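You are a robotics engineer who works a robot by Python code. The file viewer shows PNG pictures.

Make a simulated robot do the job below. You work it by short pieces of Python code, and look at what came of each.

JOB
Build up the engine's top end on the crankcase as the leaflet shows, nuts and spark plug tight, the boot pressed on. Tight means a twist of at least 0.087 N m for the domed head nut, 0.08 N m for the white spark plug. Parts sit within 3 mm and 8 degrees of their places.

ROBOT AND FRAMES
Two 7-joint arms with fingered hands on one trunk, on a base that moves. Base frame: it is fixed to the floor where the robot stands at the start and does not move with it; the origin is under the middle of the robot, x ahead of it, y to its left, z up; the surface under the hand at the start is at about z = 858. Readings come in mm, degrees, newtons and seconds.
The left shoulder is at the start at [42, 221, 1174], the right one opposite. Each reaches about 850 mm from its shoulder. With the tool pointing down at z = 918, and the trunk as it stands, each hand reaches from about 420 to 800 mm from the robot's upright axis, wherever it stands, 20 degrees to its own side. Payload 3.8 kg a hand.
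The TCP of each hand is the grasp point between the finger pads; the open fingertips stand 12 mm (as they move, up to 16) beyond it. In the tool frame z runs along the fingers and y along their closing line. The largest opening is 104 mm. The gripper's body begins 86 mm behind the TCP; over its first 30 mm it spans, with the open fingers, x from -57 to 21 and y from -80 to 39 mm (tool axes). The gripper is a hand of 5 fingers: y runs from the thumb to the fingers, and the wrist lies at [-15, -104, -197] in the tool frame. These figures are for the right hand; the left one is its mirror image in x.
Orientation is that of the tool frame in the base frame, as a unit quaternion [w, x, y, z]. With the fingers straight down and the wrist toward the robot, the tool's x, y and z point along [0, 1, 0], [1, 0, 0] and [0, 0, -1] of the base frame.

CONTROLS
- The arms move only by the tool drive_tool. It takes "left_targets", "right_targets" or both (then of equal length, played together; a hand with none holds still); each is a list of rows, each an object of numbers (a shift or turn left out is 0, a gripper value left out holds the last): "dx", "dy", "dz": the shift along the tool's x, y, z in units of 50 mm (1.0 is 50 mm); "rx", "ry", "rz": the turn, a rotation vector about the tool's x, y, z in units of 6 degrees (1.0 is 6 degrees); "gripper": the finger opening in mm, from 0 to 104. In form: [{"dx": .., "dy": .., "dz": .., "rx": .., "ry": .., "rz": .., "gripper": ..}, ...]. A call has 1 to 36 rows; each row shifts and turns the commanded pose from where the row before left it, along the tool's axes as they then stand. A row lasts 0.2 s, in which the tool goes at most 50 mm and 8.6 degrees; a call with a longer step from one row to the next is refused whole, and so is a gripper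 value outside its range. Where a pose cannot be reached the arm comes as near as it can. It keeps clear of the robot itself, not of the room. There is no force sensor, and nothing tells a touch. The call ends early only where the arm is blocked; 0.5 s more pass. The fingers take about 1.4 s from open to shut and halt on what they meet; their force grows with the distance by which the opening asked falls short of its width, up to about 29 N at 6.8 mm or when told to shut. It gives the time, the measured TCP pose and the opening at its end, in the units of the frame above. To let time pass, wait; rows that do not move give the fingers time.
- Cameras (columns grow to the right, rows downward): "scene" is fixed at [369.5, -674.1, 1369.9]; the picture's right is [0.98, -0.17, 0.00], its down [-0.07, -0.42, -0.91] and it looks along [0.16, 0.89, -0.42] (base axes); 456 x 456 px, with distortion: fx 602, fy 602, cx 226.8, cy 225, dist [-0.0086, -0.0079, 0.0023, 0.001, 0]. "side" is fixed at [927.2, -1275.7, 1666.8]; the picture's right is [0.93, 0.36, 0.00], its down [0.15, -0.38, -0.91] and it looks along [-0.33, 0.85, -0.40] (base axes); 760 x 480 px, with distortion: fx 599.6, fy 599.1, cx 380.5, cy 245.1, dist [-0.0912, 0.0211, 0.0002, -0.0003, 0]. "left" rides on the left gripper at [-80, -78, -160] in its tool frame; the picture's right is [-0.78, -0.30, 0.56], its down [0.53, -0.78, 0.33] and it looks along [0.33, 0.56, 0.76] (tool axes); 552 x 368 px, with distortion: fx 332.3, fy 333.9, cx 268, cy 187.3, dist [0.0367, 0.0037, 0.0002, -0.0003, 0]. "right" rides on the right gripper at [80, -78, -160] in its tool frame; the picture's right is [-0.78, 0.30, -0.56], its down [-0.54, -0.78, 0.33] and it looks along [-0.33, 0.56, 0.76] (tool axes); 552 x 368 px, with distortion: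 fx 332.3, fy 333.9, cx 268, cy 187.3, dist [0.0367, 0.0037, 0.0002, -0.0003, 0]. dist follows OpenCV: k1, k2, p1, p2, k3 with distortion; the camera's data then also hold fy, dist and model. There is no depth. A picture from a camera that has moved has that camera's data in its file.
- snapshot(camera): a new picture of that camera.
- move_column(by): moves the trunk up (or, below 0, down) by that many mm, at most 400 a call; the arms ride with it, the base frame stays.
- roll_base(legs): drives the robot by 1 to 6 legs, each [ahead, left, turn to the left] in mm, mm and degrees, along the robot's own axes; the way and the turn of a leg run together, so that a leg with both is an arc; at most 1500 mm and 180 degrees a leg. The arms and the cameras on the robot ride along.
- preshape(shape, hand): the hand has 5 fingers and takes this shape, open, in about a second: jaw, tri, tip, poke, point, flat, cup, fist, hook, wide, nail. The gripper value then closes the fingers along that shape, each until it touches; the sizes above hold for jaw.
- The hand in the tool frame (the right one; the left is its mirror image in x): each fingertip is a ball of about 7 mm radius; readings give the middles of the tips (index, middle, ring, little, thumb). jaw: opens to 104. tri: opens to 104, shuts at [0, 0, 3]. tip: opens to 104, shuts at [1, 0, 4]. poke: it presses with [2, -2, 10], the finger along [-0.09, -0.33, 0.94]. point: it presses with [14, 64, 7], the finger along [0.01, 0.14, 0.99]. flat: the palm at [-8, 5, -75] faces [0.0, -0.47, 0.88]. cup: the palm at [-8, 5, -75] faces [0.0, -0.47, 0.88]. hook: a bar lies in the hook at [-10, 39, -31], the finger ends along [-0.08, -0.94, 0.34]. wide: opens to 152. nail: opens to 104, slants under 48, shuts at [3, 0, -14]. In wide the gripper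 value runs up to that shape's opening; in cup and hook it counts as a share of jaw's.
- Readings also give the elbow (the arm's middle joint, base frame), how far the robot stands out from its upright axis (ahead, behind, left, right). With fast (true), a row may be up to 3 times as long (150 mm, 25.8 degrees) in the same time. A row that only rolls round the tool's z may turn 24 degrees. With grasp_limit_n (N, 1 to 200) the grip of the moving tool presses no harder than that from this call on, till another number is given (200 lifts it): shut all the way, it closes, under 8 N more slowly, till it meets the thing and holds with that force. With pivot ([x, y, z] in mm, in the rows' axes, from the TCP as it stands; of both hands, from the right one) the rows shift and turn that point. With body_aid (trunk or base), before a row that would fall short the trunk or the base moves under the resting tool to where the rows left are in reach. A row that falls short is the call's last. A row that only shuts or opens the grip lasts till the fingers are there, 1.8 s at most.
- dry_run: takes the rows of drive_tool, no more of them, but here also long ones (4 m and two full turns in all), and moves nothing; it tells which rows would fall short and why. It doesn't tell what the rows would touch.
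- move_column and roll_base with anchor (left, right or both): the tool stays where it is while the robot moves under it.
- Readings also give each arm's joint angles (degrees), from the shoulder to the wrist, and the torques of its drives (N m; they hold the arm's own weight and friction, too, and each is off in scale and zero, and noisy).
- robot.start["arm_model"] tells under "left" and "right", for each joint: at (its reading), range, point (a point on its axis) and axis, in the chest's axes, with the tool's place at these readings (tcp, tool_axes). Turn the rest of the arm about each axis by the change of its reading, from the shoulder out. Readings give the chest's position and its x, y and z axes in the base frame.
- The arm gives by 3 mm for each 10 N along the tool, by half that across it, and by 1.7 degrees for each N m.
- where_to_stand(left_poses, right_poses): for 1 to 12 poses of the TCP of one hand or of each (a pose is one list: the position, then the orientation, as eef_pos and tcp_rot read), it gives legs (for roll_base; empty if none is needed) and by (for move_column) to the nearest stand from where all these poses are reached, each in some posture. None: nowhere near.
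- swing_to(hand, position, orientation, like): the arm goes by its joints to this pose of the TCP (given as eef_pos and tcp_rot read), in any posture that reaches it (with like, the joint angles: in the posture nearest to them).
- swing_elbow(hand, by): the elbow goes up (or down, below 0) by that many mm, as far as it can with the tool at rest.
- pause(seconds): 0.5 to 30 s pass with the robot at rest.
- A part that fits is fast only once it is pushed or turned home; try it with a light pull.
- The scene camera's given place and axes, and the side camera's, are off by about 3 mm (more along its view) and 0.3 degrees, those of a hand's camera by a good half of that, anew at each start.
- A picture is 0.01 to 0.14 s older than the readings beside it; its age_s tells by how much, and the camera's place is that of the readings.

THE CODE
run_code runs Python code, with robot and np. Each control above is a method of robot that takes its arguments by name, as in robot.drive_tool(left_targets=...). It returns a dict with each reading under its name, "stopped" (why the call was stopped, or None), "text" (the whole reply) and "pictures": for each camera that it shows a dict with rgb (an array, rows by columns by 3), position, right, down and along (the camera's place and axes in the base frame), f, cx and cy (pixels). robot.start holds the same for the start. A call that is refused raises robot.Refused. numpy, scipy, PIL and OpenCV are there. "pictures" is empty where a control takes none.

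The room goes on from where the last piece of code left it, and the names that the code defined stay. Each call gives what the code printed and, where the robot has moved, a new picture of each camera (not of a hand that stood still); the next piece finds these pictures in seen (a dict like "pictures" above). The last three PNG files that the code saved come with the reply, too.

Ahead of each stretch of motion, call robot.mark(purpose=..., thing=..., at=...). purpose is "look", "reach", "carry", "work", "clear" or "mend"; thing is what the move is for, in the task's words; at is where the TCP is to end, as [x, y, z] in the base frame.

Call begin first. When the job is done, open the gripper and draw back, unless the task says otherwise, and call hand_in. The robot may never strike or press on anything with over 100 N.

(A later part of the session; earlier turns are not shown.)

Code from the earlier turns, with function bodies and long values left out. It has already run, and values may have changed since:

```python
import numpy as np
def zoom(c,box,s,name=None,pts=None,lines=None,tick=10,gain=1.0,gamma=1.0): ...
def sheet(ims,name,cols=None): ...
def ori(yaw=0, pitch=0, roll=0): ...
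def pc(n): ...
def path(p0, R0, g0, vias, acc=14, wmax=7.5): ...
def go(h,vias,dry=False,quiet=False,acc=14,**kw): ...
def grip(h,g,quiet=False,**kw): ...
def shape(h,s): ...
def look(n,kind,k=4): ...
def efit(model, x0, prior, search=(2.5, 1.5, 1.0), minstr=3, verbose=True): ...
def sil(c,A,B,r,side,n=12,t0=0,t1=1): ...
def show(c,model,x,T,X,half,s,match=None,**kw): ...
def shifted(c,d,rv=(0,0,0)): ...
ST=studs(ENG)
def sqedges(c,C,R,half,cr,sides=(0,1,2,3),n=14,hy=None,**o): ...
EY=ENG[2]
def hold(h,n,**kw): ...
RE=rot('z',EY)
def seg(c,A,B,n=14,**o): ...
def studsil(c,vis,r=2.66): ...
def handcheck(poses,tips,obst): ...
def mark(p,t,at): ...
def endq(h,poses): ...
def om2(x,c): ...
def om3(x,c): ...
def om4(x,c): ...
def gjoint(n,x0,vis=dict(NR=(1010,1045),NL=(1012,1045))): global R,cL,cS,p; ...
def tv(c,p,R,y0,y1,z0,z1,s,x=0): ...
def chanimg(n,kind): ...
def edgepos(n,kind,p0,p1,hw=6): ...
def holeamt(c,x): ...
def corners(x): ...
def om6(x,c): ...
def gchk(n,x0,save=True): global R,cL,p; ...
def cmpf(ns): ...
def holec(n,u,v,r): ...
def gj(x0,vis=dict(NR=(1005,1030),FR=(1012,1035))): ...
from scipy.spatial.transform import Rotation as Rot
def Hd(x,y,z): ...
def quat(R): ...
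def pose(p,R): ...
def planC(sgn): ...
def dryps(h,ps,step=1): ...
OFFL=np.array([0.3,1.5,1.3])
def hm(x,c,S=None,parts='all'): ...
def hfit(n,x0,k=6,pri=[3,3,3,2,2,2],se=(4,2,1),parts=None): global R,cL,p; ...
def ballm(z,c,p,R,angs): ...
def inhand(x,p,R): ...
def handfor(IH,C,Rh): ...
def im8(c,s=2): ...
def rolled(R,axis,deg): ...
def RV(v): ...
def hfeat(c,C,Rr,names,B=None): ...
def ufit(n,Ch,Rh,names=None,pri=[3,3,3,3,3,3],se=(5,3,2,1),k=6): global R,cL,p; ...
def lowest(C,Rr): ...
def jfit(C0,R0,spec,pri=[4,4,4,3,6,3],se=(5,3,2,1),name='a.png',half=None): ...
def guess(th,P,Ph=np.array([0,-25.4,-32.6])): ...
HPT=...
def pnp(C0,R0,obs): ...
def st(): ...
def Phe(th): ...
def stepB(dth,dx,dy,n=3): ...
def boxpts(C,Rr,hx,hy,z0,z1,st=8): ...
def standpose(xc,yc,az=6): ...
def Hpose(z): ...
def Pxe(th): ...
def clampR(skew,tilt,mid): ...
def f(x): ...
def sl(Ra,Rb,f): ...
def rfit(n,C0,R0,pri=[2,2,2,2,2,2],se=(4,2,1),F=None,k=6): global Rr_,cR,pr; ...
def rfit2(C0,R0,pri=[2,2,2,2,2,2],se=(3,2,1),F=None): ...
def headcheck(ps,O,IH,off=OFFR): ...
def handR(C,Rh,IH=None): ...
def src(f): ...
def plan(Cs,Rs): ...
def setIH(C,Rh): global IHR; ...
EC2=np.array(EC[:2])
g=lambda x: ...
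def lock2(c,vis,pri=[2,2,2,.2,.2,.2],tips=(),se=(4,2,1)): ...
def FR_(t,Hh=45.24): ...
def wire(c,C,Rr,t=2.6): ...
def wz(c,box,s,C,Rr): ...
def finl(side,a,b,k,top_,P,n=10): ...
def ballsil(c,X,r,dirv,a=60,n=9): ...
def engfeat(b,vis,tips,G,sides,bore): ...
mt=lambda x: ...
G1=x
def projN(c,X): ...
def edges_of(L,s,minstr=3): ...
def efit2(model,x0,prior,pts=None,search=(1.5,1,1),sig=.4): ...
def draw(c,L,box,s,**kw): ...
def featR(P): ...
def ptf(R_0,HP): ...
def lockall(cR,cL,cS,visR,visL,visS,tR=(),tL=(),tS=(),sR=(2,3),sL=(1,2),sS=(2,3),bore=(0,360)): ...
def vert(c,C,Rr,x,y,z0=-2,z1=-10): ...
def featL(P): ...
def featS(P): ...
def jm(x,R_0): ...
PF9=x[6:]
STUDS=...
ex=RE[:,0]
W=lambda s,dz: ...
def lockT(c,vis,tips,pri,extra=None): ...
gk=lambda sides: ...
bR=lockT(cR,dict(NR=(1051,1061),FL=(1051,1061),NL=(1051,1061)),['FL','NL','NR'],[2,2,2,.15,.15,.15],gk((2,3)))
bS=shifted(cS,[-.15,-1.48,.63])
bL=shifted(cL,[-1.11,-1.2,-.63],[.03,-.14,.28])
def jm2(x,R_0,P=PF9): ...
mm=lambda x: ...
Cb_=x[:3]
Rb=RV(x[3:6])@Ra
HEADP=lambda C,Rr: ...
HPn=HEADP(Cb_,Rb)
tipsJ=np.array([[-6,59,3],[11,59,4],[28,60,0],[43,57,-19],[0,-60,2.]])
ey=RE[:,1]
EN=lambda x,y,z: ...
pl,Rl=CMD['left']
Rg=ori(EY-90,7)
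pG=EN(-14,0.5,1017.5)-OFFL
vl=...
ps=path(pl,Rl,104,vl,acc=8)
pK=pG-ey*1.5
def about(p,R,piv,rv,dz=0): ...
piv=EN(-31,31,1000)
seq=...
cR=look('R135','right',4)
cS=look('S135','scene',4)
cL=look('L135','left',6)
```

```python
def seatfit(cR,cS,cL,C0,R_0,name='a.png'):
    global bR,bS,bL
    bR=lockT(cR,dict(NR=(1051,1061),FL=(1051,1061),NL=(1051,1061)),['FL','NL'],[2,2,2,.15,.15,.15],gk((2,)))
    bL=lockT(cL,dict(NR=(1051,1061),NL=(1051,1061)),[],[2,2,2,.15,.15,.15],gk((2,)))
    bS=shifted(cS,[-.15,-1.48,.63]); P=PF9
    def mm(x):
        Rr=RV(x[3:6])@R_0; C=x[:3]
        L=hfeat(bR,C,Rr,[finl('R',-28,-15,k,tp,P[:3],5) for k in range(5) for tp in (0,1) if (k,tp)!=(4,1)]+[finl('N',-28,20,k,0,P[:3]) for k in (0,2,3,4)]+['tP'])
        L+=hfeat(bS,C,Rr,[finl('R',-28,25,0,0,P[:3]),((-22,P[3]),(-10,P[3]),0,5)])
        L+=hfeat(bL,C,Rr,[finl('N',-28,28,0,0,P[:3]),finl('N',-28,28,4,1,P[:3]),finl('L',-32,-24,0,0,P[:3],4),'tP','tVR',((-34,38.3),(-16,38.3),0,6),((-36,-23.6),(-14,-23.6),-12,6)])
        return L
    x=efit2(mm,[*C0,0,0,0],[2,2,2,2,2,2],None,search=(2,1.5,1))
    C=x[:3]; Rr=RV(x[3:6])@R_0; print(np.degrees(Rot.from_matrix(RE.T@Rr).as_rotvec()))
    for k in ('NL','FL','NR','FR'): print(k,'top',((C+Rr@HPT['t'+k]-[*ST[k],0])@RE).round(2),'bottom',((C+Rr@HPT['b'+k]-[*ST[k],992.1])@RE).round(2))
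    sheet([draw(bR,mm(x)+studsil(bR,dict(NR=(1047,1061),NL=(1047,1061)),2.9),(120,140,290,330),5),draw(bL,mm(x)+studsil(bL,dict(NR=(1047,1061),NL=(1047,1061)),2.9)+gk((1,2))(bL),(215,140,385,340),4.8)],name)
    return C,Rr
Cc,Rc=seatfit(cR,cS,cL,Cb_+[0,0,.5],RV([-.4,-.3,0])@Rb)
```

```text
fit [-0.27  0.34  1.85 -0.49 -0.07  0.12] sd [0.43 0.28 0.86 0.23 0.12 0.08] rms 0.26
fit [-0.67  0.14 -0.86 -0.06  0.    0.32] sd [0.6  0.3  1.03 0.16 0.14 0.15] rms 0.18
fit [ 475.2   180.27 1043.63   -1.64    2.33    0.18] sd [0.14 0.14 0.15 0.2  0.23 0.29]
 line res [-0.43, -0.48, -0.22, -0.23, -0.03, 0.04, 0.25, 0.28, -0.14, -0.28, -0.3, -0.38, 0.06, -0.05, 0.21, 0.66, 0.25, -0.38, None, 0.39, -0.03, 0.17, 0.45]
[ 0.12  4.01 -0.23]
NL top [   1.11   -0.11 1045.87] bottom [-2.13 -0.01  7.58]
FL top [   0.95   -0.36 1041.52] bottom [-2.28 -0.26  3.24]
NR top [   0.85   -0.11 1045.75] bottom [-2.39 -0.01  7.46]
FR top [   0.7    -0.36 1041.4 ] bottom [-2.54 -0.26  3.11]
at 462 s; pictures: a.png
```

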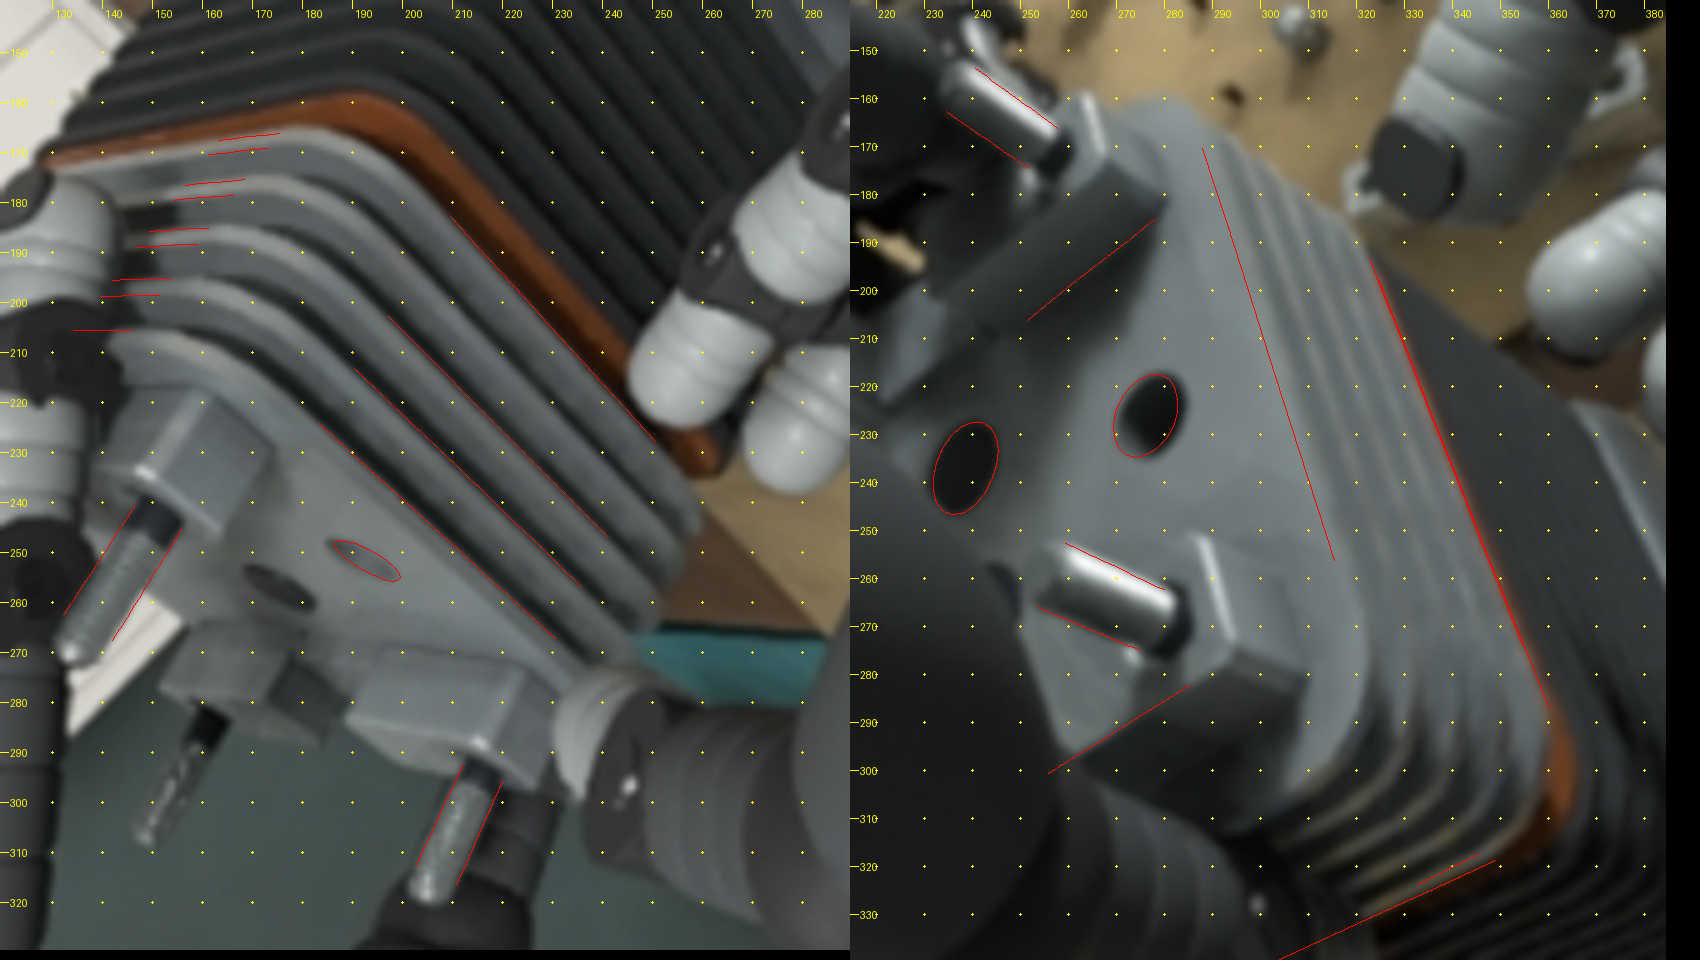

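```python
ims=[]
def dowfit(n,k,rad=4.9,zlo=993):
    c=pc(n)
    def m(x):
        S=[ST[k][0]+x[0],ST[k][1]+x[1]]; D=[S[0]+x[2],S[1]+x[3]]
        return [(c,sil(c,[*S,1005],[*S,1022],x[4],sd,10)) for sd in (1,-1)]+[(c,sil(c,[*D,zlo],[*D,999.6],x[5],sd,8)) for sd in (1,-1)]
    d=np.array([*ST[k],1000])-c['position']; u=np.array([d[1],-d[0]])/np.linalg.norm(d[:2])
    m2=lambda x:m([x[0]*u[0],x[0]*u[1],x[1]*u[0],x[1]*u[1],x[2],x[3]])
    x,T=efit(m2,[0,0,2.66,rad],[2,1.5,.3,.3],search=(3,2,1),verbose=False)
    print(n,k,'dir(engine)',(np.r_[u,0]@RE)[:2].round(2),'offset',x.round(2))
    ims.append(show(c,m2,x,T,[*ST[k],1003],18,12,gamma=.7))
for n,k in [('R128','FR'),('R129','FR'),('R130','FR'),('R131','FR'),('L128','NL'),('L130','NL'),('S128','FR'),('S128','NL')]: dowfit(n,k)
sheet(ims,'a.png',4)
```

```text
R128 FR dir(engine) [ 0.52 -0.85] offset [0.09 0.28 2.74 4.51]
R129 FR dir(engine) [ 0.51 -0.86] offset [-0.62  0.23  2.73  4.39]
R130 FR dir(engine) [ 0.49 -0.87] offset [-1.13  0.43  2.74  4.18]
R131 FR dir(engine) [ 0.5  -0.87] offset [ 0.   -0.19  2.73  4.88]
L128 NL dir(engine) [-1.   -0.01] offset [0.51 0.33 2.4  4.83]
L130 NL dir(engine) [-1.   -0.01] offset [ 0.5  -0.42  2.48  4.88]
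S128 FR dir(engine) [ 0.94 -0.35] offset [ 0.09 -0.73  3.    4.52]
S128 NL dir(engine) [ 0.96 -0.26] offset [ 0.23 -1.67  2.66  4.42]
at 462 s; pictures: a.png
```

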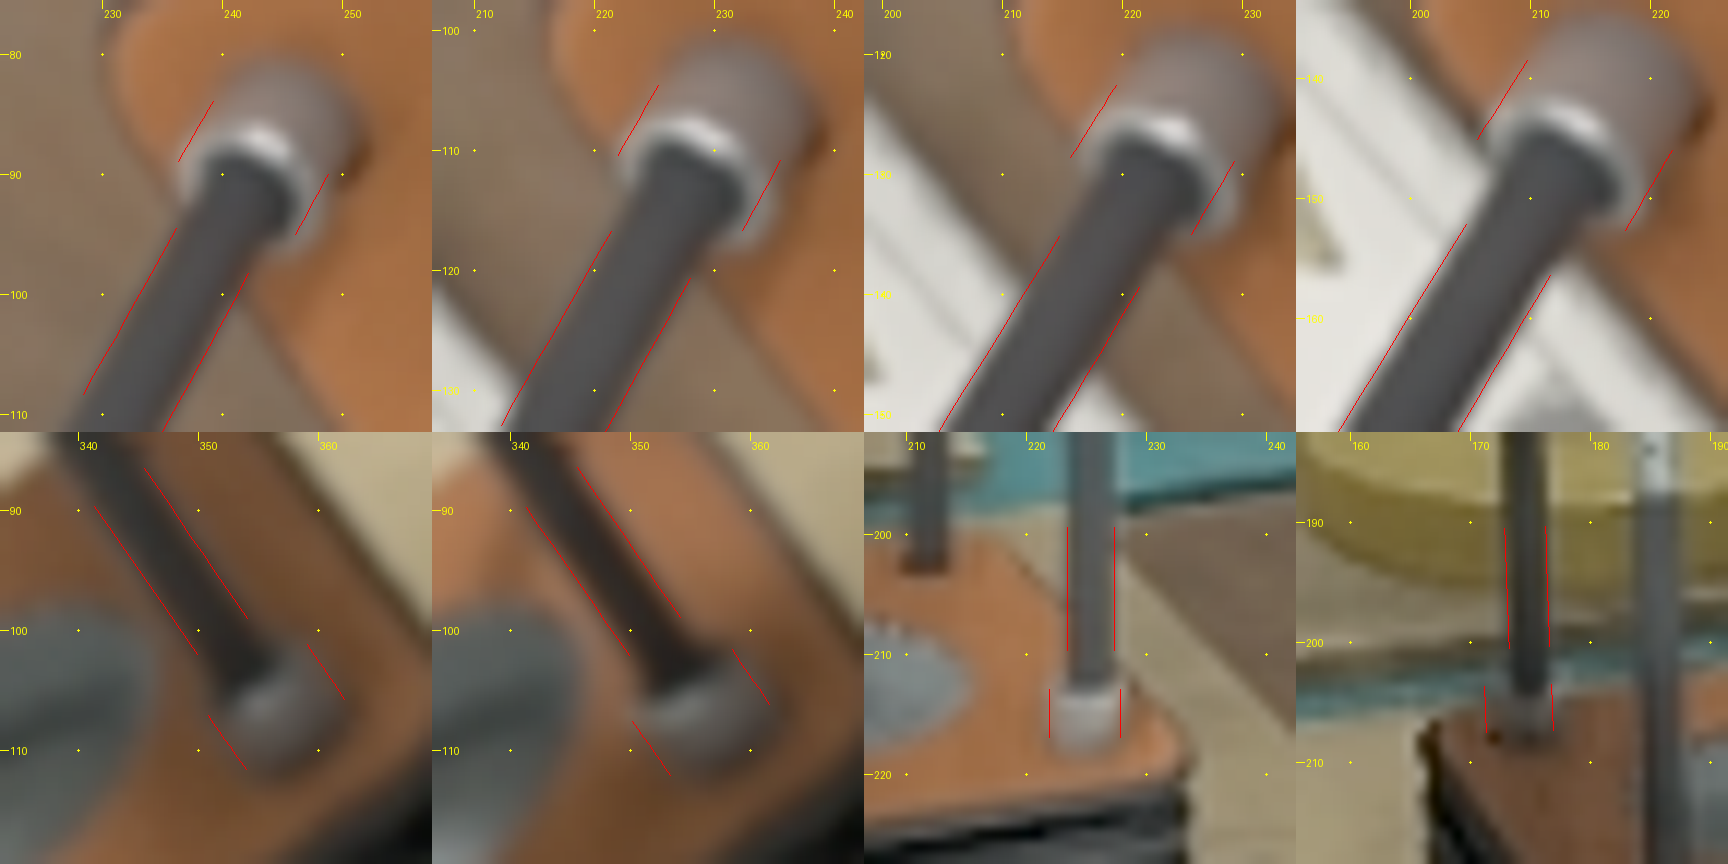

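```python
piv=EN(0,0,1000)
s1=about(pK,Rg,piv,[-2,-4.5,0],3.5); s1.update(v=1.5,w=1,g=60)
r=go('left',[s1],acc=3,grasp_limit_n=200)
cR=look('R136','right',4); cS=look('S136','scene',4)
sheet([zoom(cR,(90,80,330,360),3.3,gamma=.8),zoom(cS,(140,135,250,250),8)],'a.png')
```

```text
left t 462.6 cmd [ 459.1   175.54 1018.58] read-cmd [3.3  1.66 0.02] rot [0.18 0.69 0.75] ypr [-79.01  -8.67   3.9 ] w 88.0 stop None
   q [49.5, 36.1, -28.3, 112.3, 81.0, -84.5, -28.3] tq [11.19, 2.28, 4.4, 3.46, 1.17, 0.06, -0.2] chest [3.0, 106.6, 1180.7]
   tips [[-5.3, 52.3, 4.8], [10.9, 49.0, 3.2], [27.0, 48.5, 0.7], [43.3, 53.7, -18.1], [-0.3, -49.6, 3.2]]
at 463 s; pictures: scene, side, a.png
```

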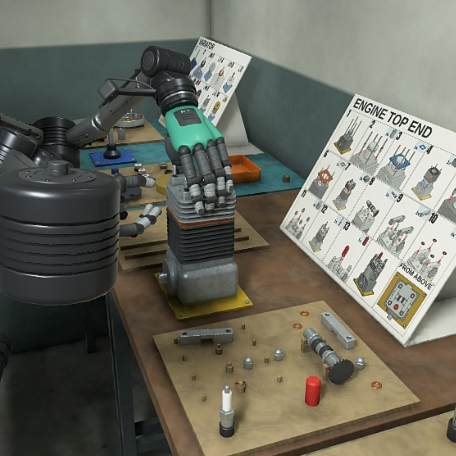

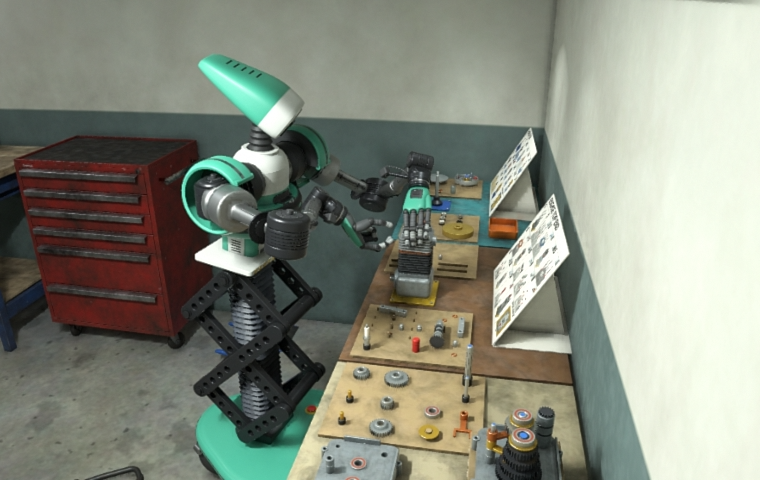

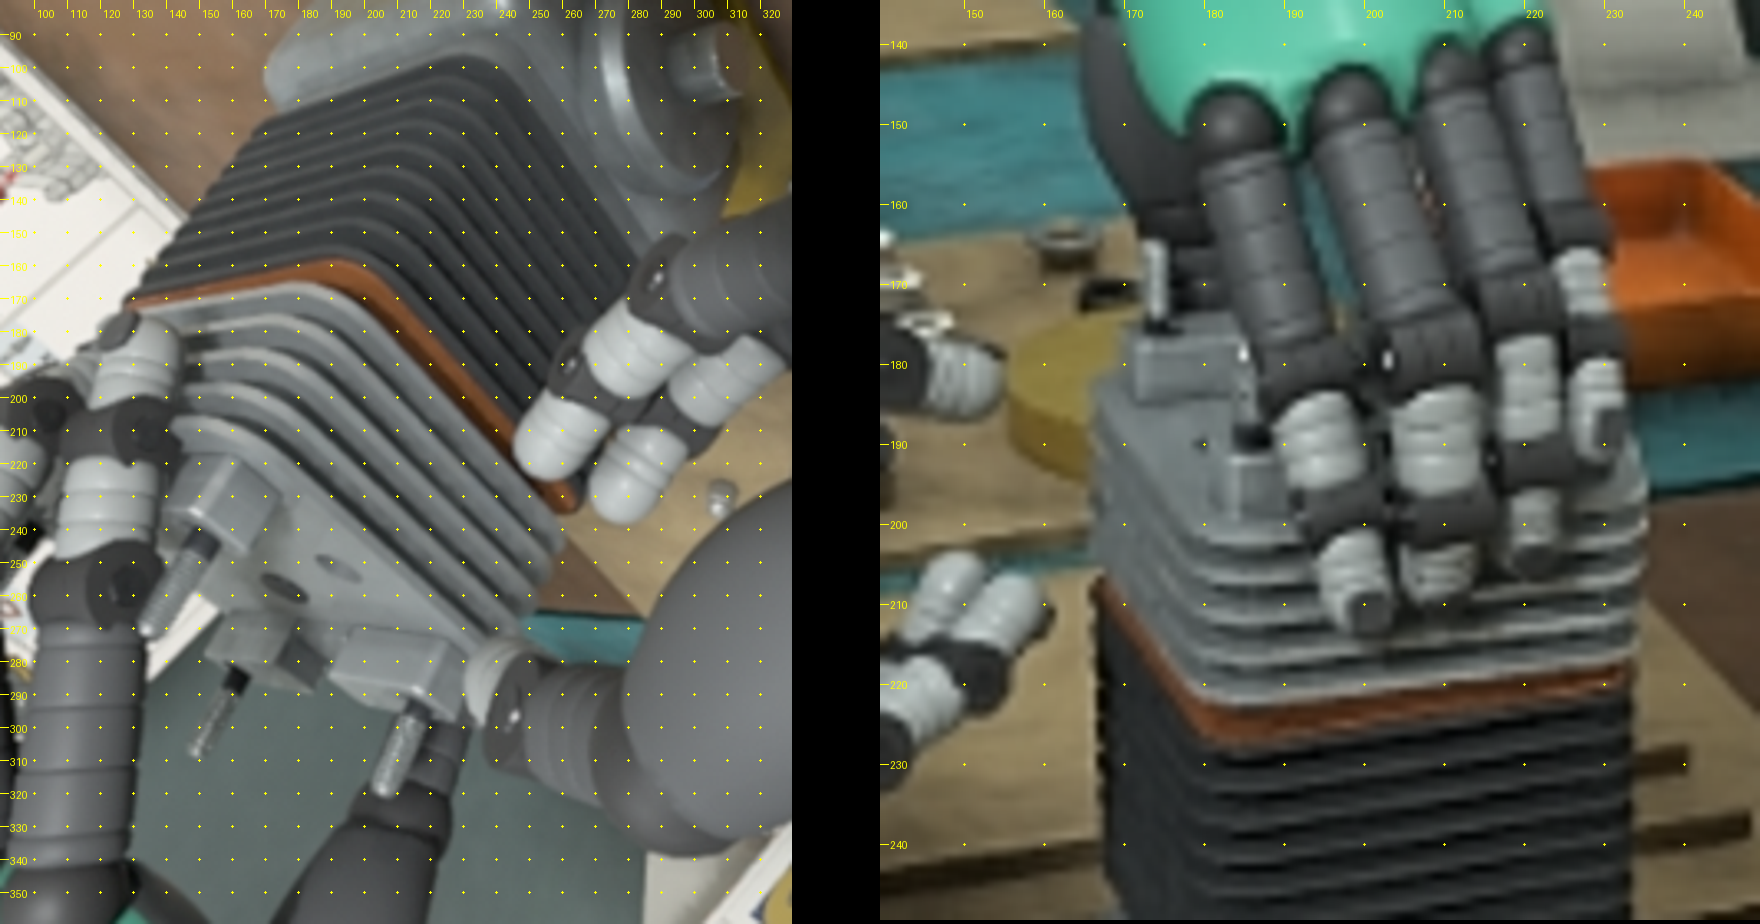

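```python
seq=[about(pK,Rg,piv,[-2,-5,3.5],6.5),about(pK,Rg,piv,[-2,-5,0],7.5)]
for s_ in seq: s_.update(v=1.5,w=1.5,b=0)
r=go('left',seq,acc=3); r=hold('left',2)
cR=look('R137','right',4); cS=look('S137','scene',4)
sheet([zoom(cR,(90,80,330,360),3.3,gamma=.8),zoom(cS,(140,135,250,250),8)],'a.png')
```

```text
left t 463.8 cmd [ 458.97  175.52 1022.44] read-cmd [ 3.53  2.08 -1.84] rot [0.04 0.48 0.67] ypr [-79.19  -8.85   4.59] w 88.4 stop None
   q [49.4, 36.3, -28.2, 112.7, 80.8, -84.2, -28.5] tq [13.81, 1.35, 5.81, 3.59, 1.29, 1.08, -0.12] chest [3.2, 106.4, 1180.7]
   tips [[-6.0, 50.7, 5.2], [10.9, 49.0, 3.2], [27.0, 48.5, 0.7], [41.4, 53.1, -16.9], [-1.2, -51.3, 2.1]]
left t 464.2 cmd [ 458.97  175.52 1022.44] read-cmd [ 3.43  2.08 -1.84] rot [-0.21  0.47  0.78] ypr [-79.07  -9.09   4.56] w 88.4 stop None
   q [49.3, 36.2, -28.2, 112.7, 80.7, -84.1, -28.4] tq [13.94, 1.65, 5.75, 3.84, 1.26, 0.9, -0.13] chest [3.0, 106.6, 1180.7]
   tips [[-6.8, 51.8, 4.5], [10.9, 49.0, 3.2], [27.0, 48.5, 0.7], [41.4, 53.1, -16.9], [-1.2, -51.3, 2.1]]
at 464 s; pictures: scene, side, a.png
```

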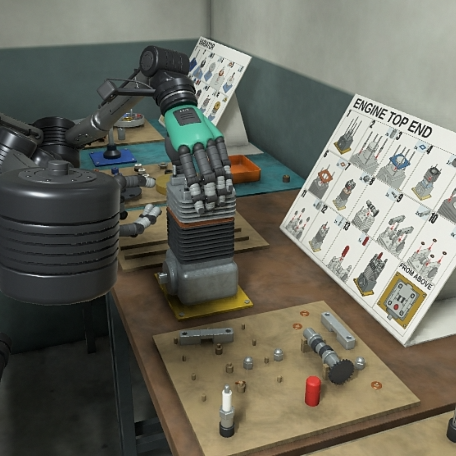

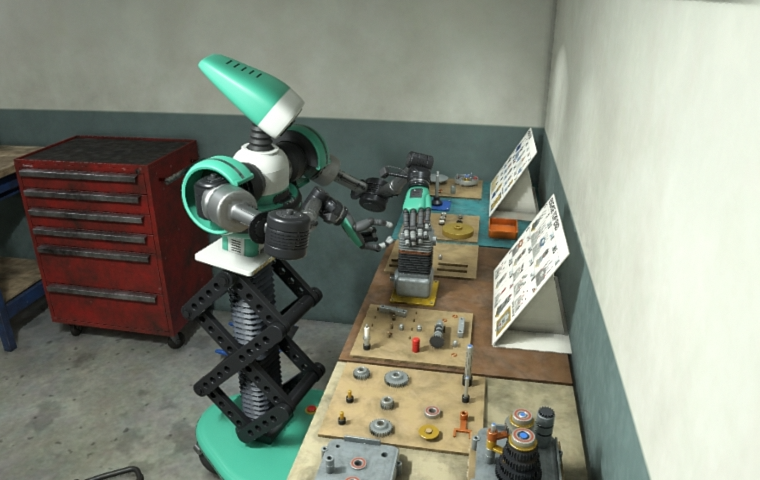

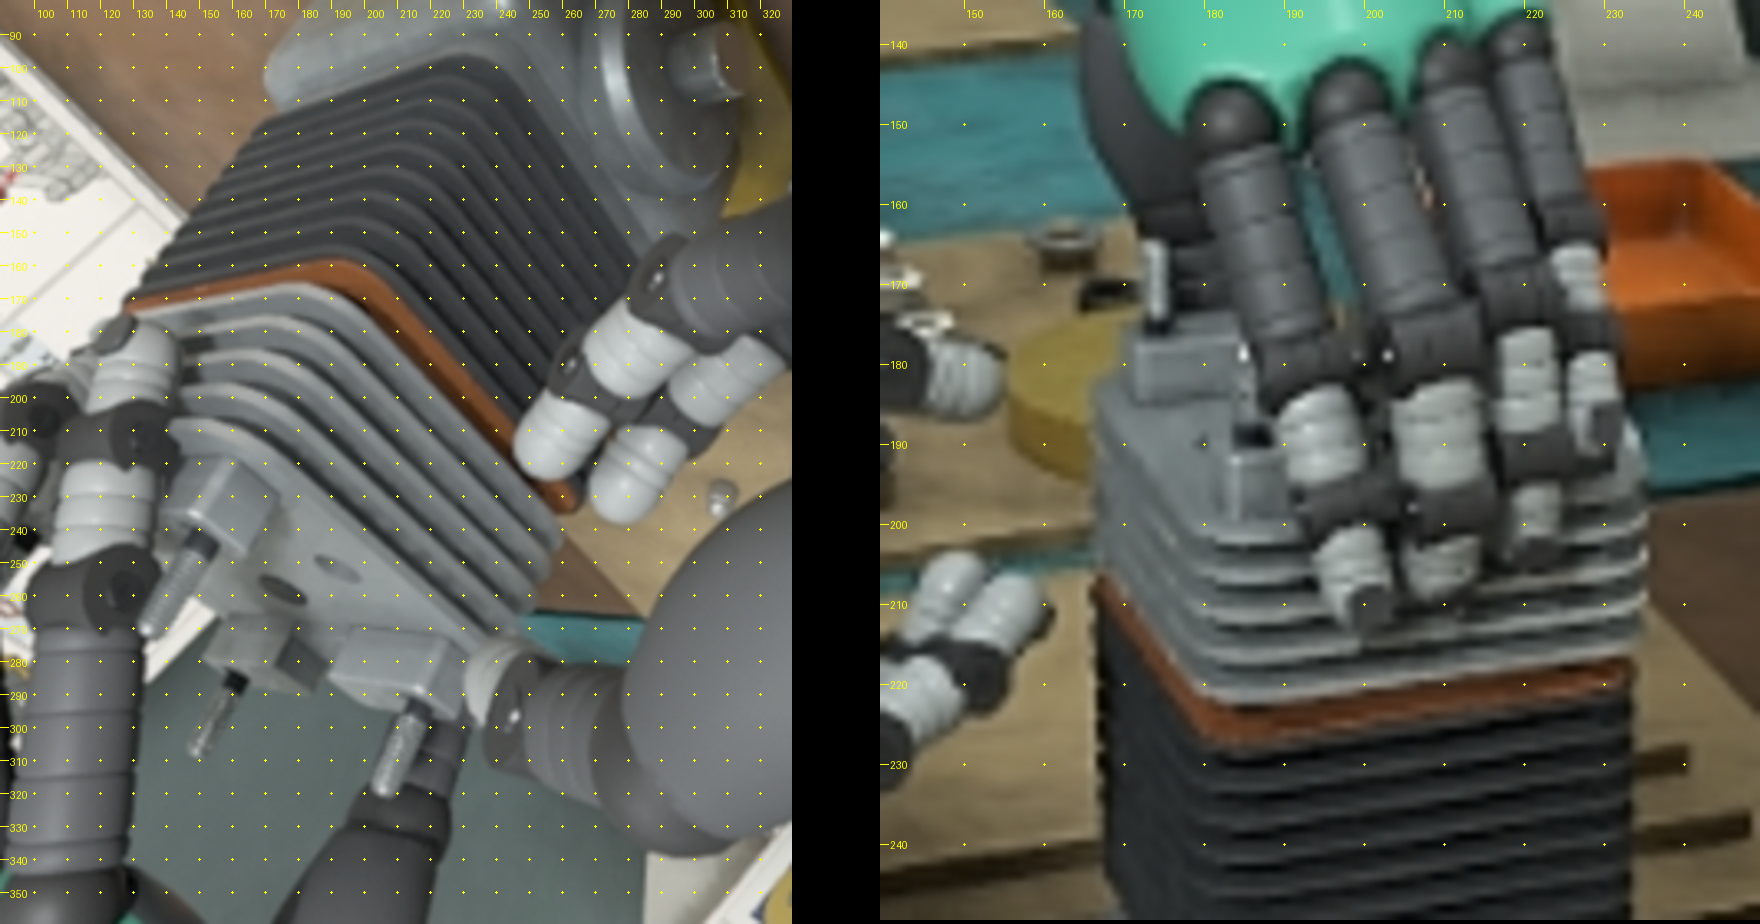

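```python
def wig(pts):
    out=[]
    for dx,dy,yaw,dz in pts:
        s_=about(pK,Rg,piv,[-2,-5,yaw],dz); s_['p']=s_['p']+ex*dx+ey*dy; s_.update(v=2,w=2,b=0); out.append(s_)
    return out
seq=wig([(2.5,0,-3,7.5),(4.5,0,3,7),(2.5,-2,-3,6.5),(1,0,3,6),(2.5,2,-3,5),(4,0,3,4),(2.5,-1,-2,2.5),(2.5,0,0,0)])
r=go('left',seq,acc=4)
cR=look('R138','right',4); cS=look('S138','scene',4)
sheet([zoom(cR,(90,80,330,360),3.3,gamma=.8),zoom(cS,(140,135,250,250),8)],'a.png')
```

```text
left t 468.7 cmd [ 461.42  175.99 1014.94] read-cmd [1.68 1.41 4.36] rot [-0.28  0.11  0.69] ypr [-79.22  -9.23   4.9 ] w 88.3 stop None
   q [49.3, 36.3, -28.3, 112.4, 80.8, -83.6, -29.0] tq [9.54, 3.0, 3.31, 1.7, -0.07, -0.13, -0.33] chest [1.6, 106.5, 1181.8]
   tips [[-6.8, 51.8, 4.5], [10.9, 49.0, 3.2], [27.5, 49.0, 0.7], [43.4, 55.2, -17.6], [-0.2, -50.1, 2.7]]
at 469 s; pictures: scene, side, a.png
```

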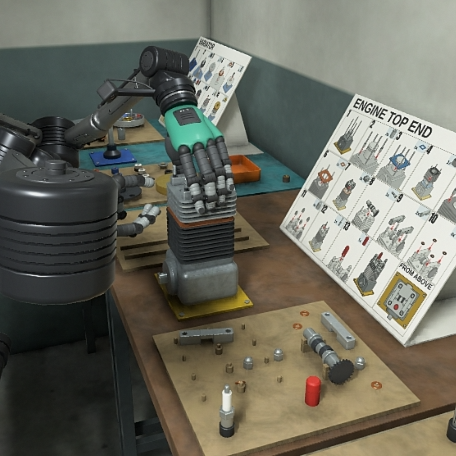

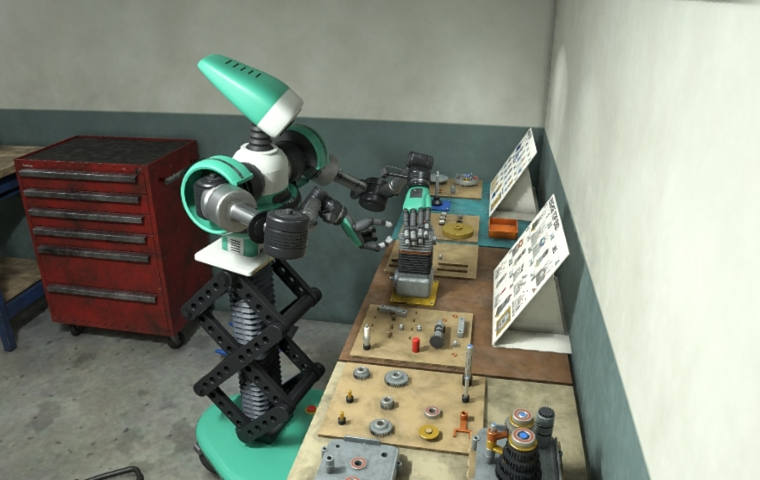

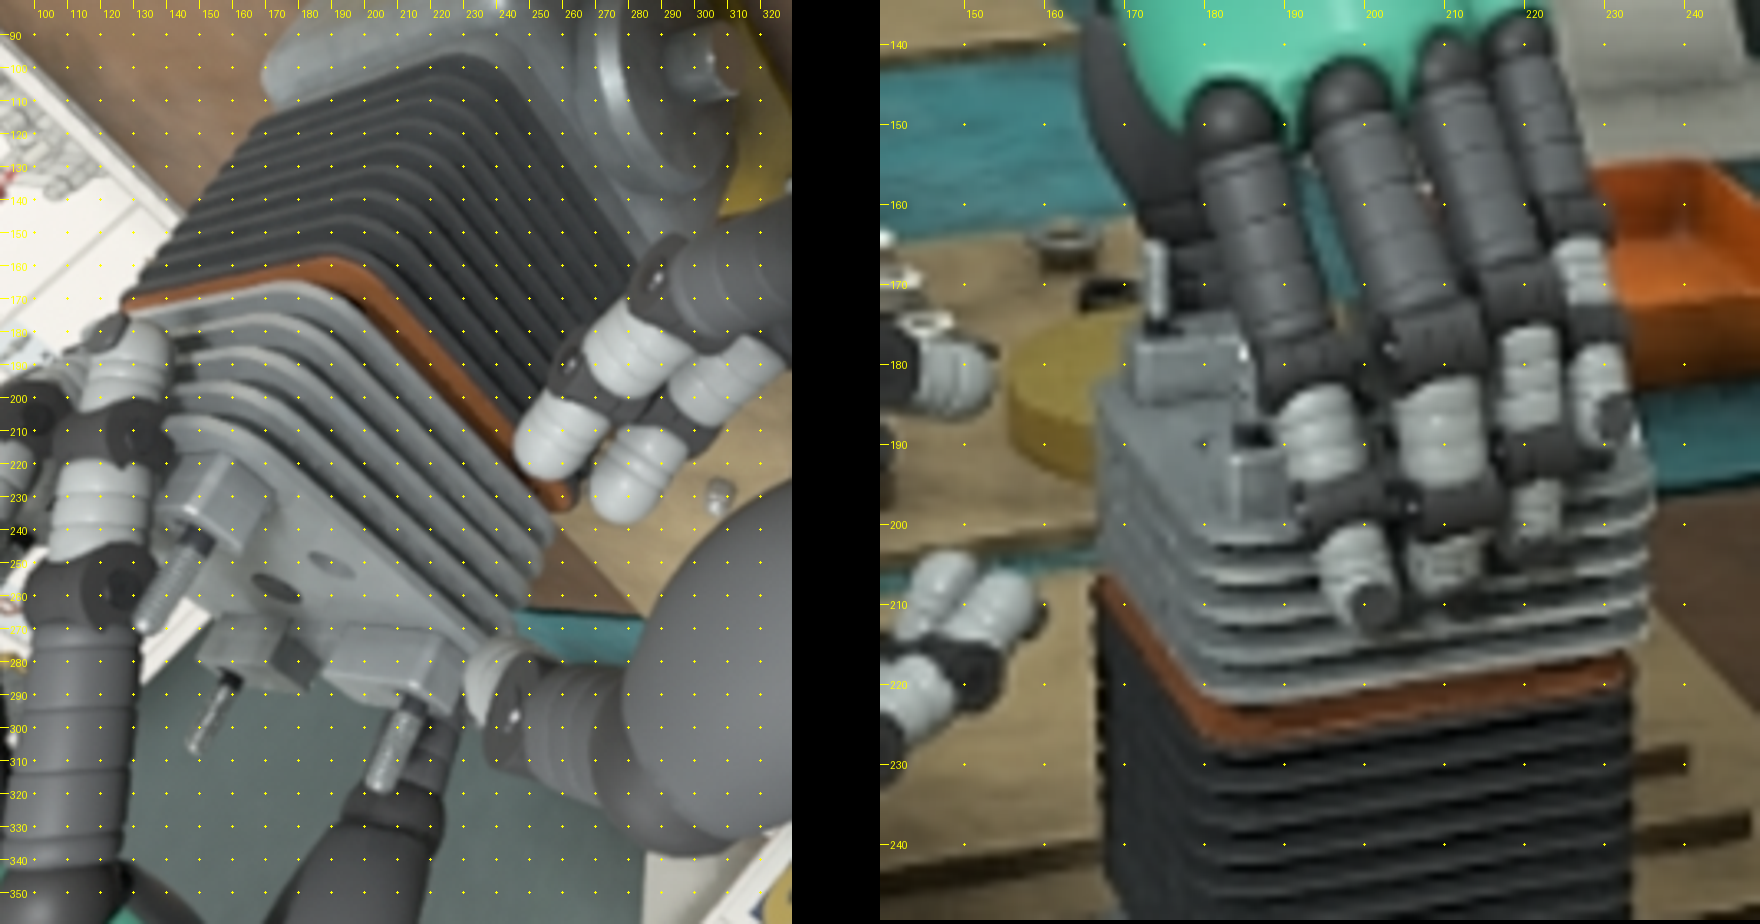

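```python
def wig2(pts):
    out=[]
    for dx,dy,rx,ry,yaw,dz in pts:
        s_=about(pK,Rg,piv,[rx,ry,yaw],dz); s_['p']=s_['p']+ex*dx+ey*dy; s_.update(v=1,w=1,b=0); out.append(s_)
    return out
seq=wig2([(2,0,-2,-4.5,0,3),(1.3,-.5,-2.2,-4,1.8,3),(.7,-1,-2.5,-3.6,-1.8,3),(0,-1.4,-2.8,-3.2,1.8,3),(-.6,-1.8,-3,-3,-1.8,2.5),(-.6,-1.8,-3,-3,0,1.5)])
r=go('left',seq,acc=4)
cR=look('R139','right',4); cS=look('S139','scene',4)
sheet([zoom(cR,(90,80,330,360),3.3,gamma=.8),zoom(cS,(140,135,250,250),8)],'a.png')
```

```text
left t 472.6 cmd [ 459.18  174.02 1017.02] read-cmd [2.62 3.08 3.88] rot [0.12 0.08 0.59] ypr [-79.08  -9.86   2.99] w 88.0 stop None
   q [49.4, 35.9, -28.1, 111.5, 82.0, -84.0, -28.6] tq [9.34, 1.4, 3.0, 3.19, 1.4, 0.25, -0.07] chest [3.2, 106.9, 1181.1]
   tips [[-6.0, 51.1, 4.9], [12.5, 48.0, 4.0], [27.5, 49.0, 0.7], [43.4, 55.2, -17.6], [1.3, -50.9, 2.9]]
at 473 s; pictures: scene, side, a.png
```

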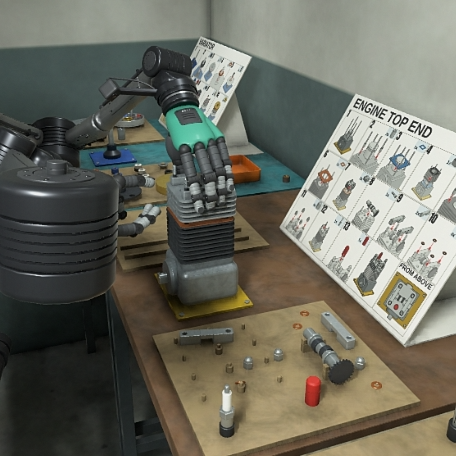

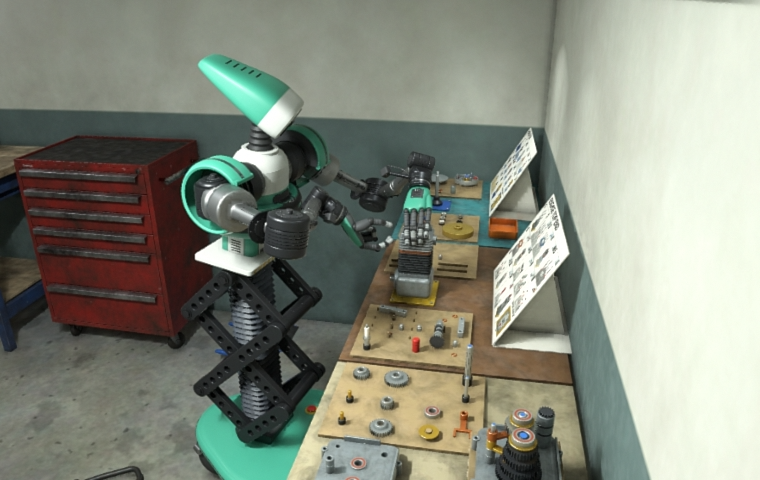

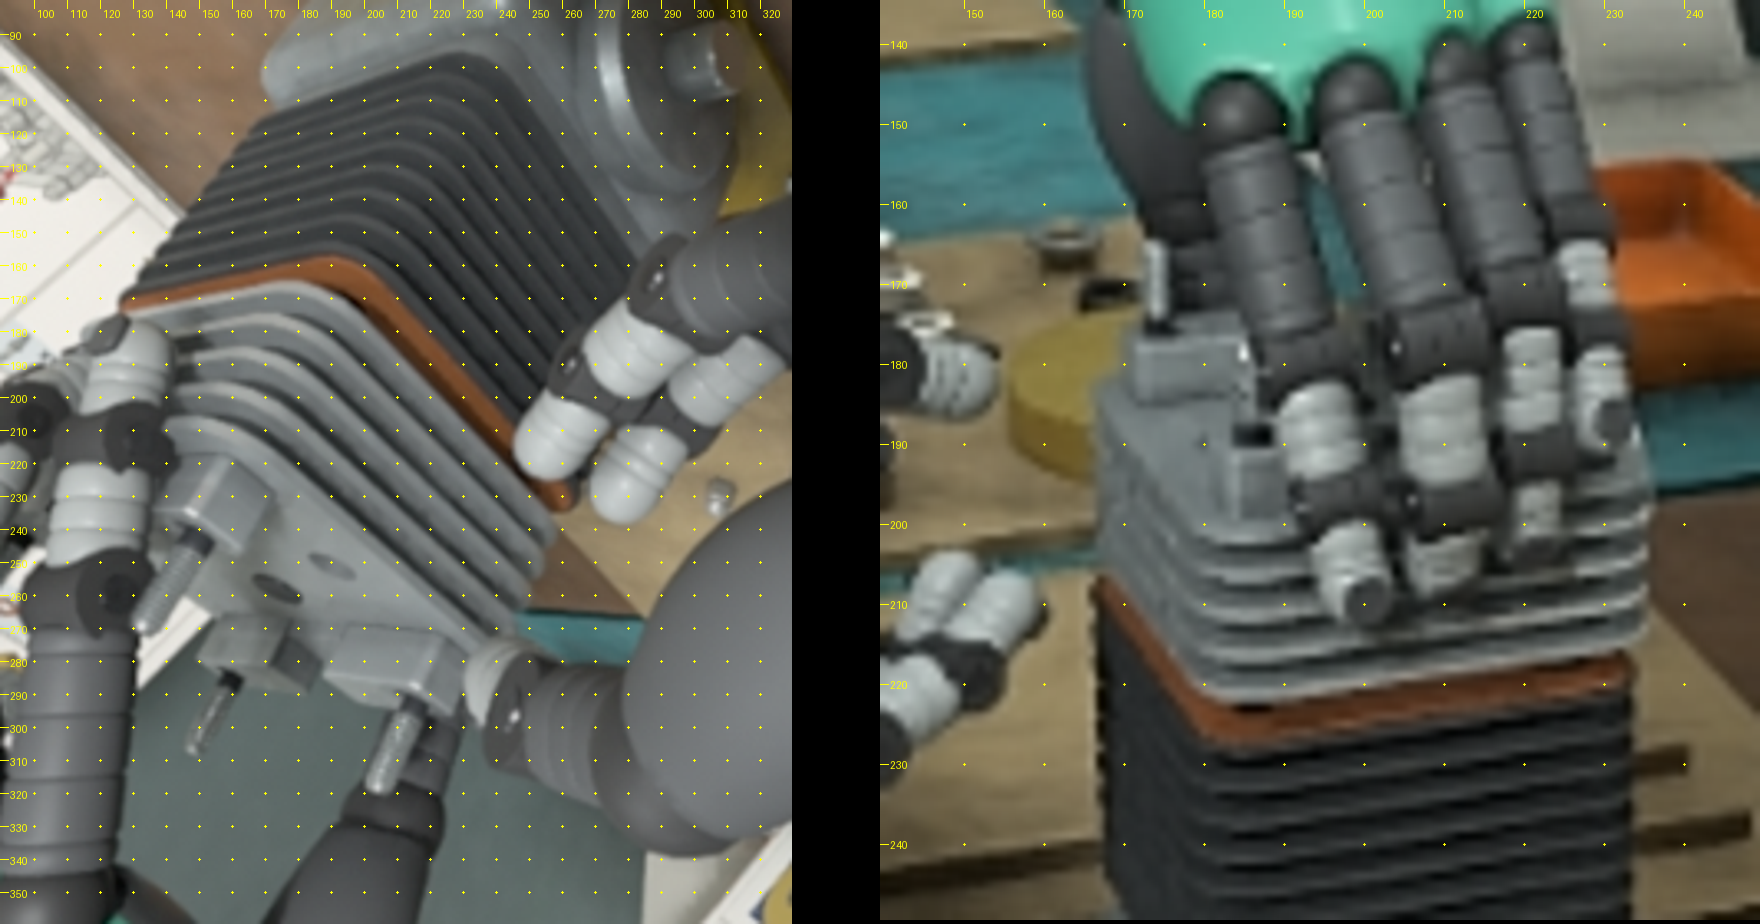

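```python
cL=look('L139','left',8)
def seat2(cR,cS,cL,C0,R_0,name='a.png',se=(2,1.5,1)):
    global bR,bS,bL
    P=PF9; bS=shifted(cS,[-.15,-1.48,.63]); Cg=np.array([EC2[0]+G1[0],EC2[1]+G1[1],992.1]); Rgk=RV([0,0,G1[2]])@RE
    def mm(x):
        global bR,bL
        Rr=RV(x[3:6])@R_0; C=x[:3]; bR=shifted(cR,x[6:9],x[9:12]); bL=shifted(cL,x[12:15],x[15:18])
        L=hfeat(bR,C,Rr,[finl('R',-28,-17,k,tp,P[:3],4) for k in range(4) for tp in (0,1)]+[finl('N',-28,20,k,0,P[:3]) for k in (0,2,3,4)]+['tP',((10,P[3]),(22,P[3]),0,5)])+[vert(bR,C,Rr,P[5],P[4])]
        L+=hfeat(bS,C,Rr,[finl('R',-28,28,0,0,P[:3],14),finl('R',-30,-20,2,0,P[:3],4),finl('R',-30,-20,4,0,P[:3],4),finl('N',-28,20,0,0,P[:3])])
        L+=hfeat(bL,C,Rr,[finl('N',-28,28,0,0,P[:3]),finl('L',-32,-24,0,0,P[:3],4),'tP','tVR',((-34,38.3),(-16,38.3),0,6)])
        for b,ks in((bR,('NR','NL','FL')),(bL,('NR','NL'))):
            L+=[(b,sil(b,[*ST[k],1051.5],[*ST[k],1061],x[18],sd,6)) for k in ks for sd in(1,-1)]+sqedges(b,Cg,Rgk,G1[3],14,sides=(2,),n=10)
        L+=[ballsil(bR,[*ST[k],G1[5]-3],3,np.array([0,0,1.])) for k in('NL','FL')]+[seg(bR,Cg+Rgk@[-28,-G1[3],0],Cg+Rgk@[15,-G1[3],0],10),seg(bL,Cg+Rgk@[-32,G1[3],0],Cg+Rgk@[-18,G1[3],0],5)]
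        return L
    x=efit2(mm,[*C0,0,0,0,-.3,.1,-.5,0,-.3,.1,-.8,0,-.7,0,-.1,.25,3.],[2,2,2,2,2,2]+[1.5,1.5,1.5,.15,.15,.15]*2+[.2],None,search=se)
    C=x[:3]; Rr=RV(x[3:6])@R_0; print('tilt',np.degrees(Rot.from_matrix(RE.T@Rr).as_rotvec()))
    for k in ('NL','FR'): print(k,'top',((C+Rr@HPT['t'+k]-[*ST[k],0])@RE).round(2),'bottom',((C+Rr@HPT['b'+k]-[*ST[k],992.1])@RE).round(2))
    L=mm(x); sheet([draw(bR,L,(120,140,290,330),5,gamma=.8),draw(bL,L,(215,140,385,340),4.8,gamma=.8)],name); draw(bS,L,(155,160,245,235),9).save('b.png')
    return C,Rr
Cc,Rc=seat2(cR,cS,cL,np.array([*EC2,1046.2]),RE)
```

```text
fit [ 474.82  179.66 1046.1    -0.5     0.1    -0.33    0.85   -0.2     0.69    0.09   -0.26    0.06   -0.19    0.89   -2.24   -0.42   -0.06   -0.09    2.87] sd [0.13 0.12 0.14 0.17 0.22 0.18 0.39 0.34 0.59 0.14 0.13 0.09 0.45 0.4  0.5  0.17 0.13 0.14 0.05]
 line res [-0.25, -0.15, 0.01, -0.05, 0.01, 0.23, 0.18, 0.39, 0.25, -0.1, -0.26, 0.12, -0.16, 0.07, 0.17, -0.13, 0.03, 0.09, -0.14, 0.09, 0.21, -0.17, -0.05, -0.28, 0.47, -0.07, -0.16, -0.31, 0.12, 0.28, -0.29, -0.13, 0.3, -0.09, -0.11, 0.16, 0.13, 0.24, -0.0, 0.02]
tilt [-0.47  0.19 -0.33]
NL top [   0.6    -0.59 1045.94] bottom [ 0.44 -0.97  7.55]
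FR top [   0.24   -0.95 1046.25] bottom [ 0.08 -1.32  7.85]
at 473 s; pictures: a.png, b.png
```

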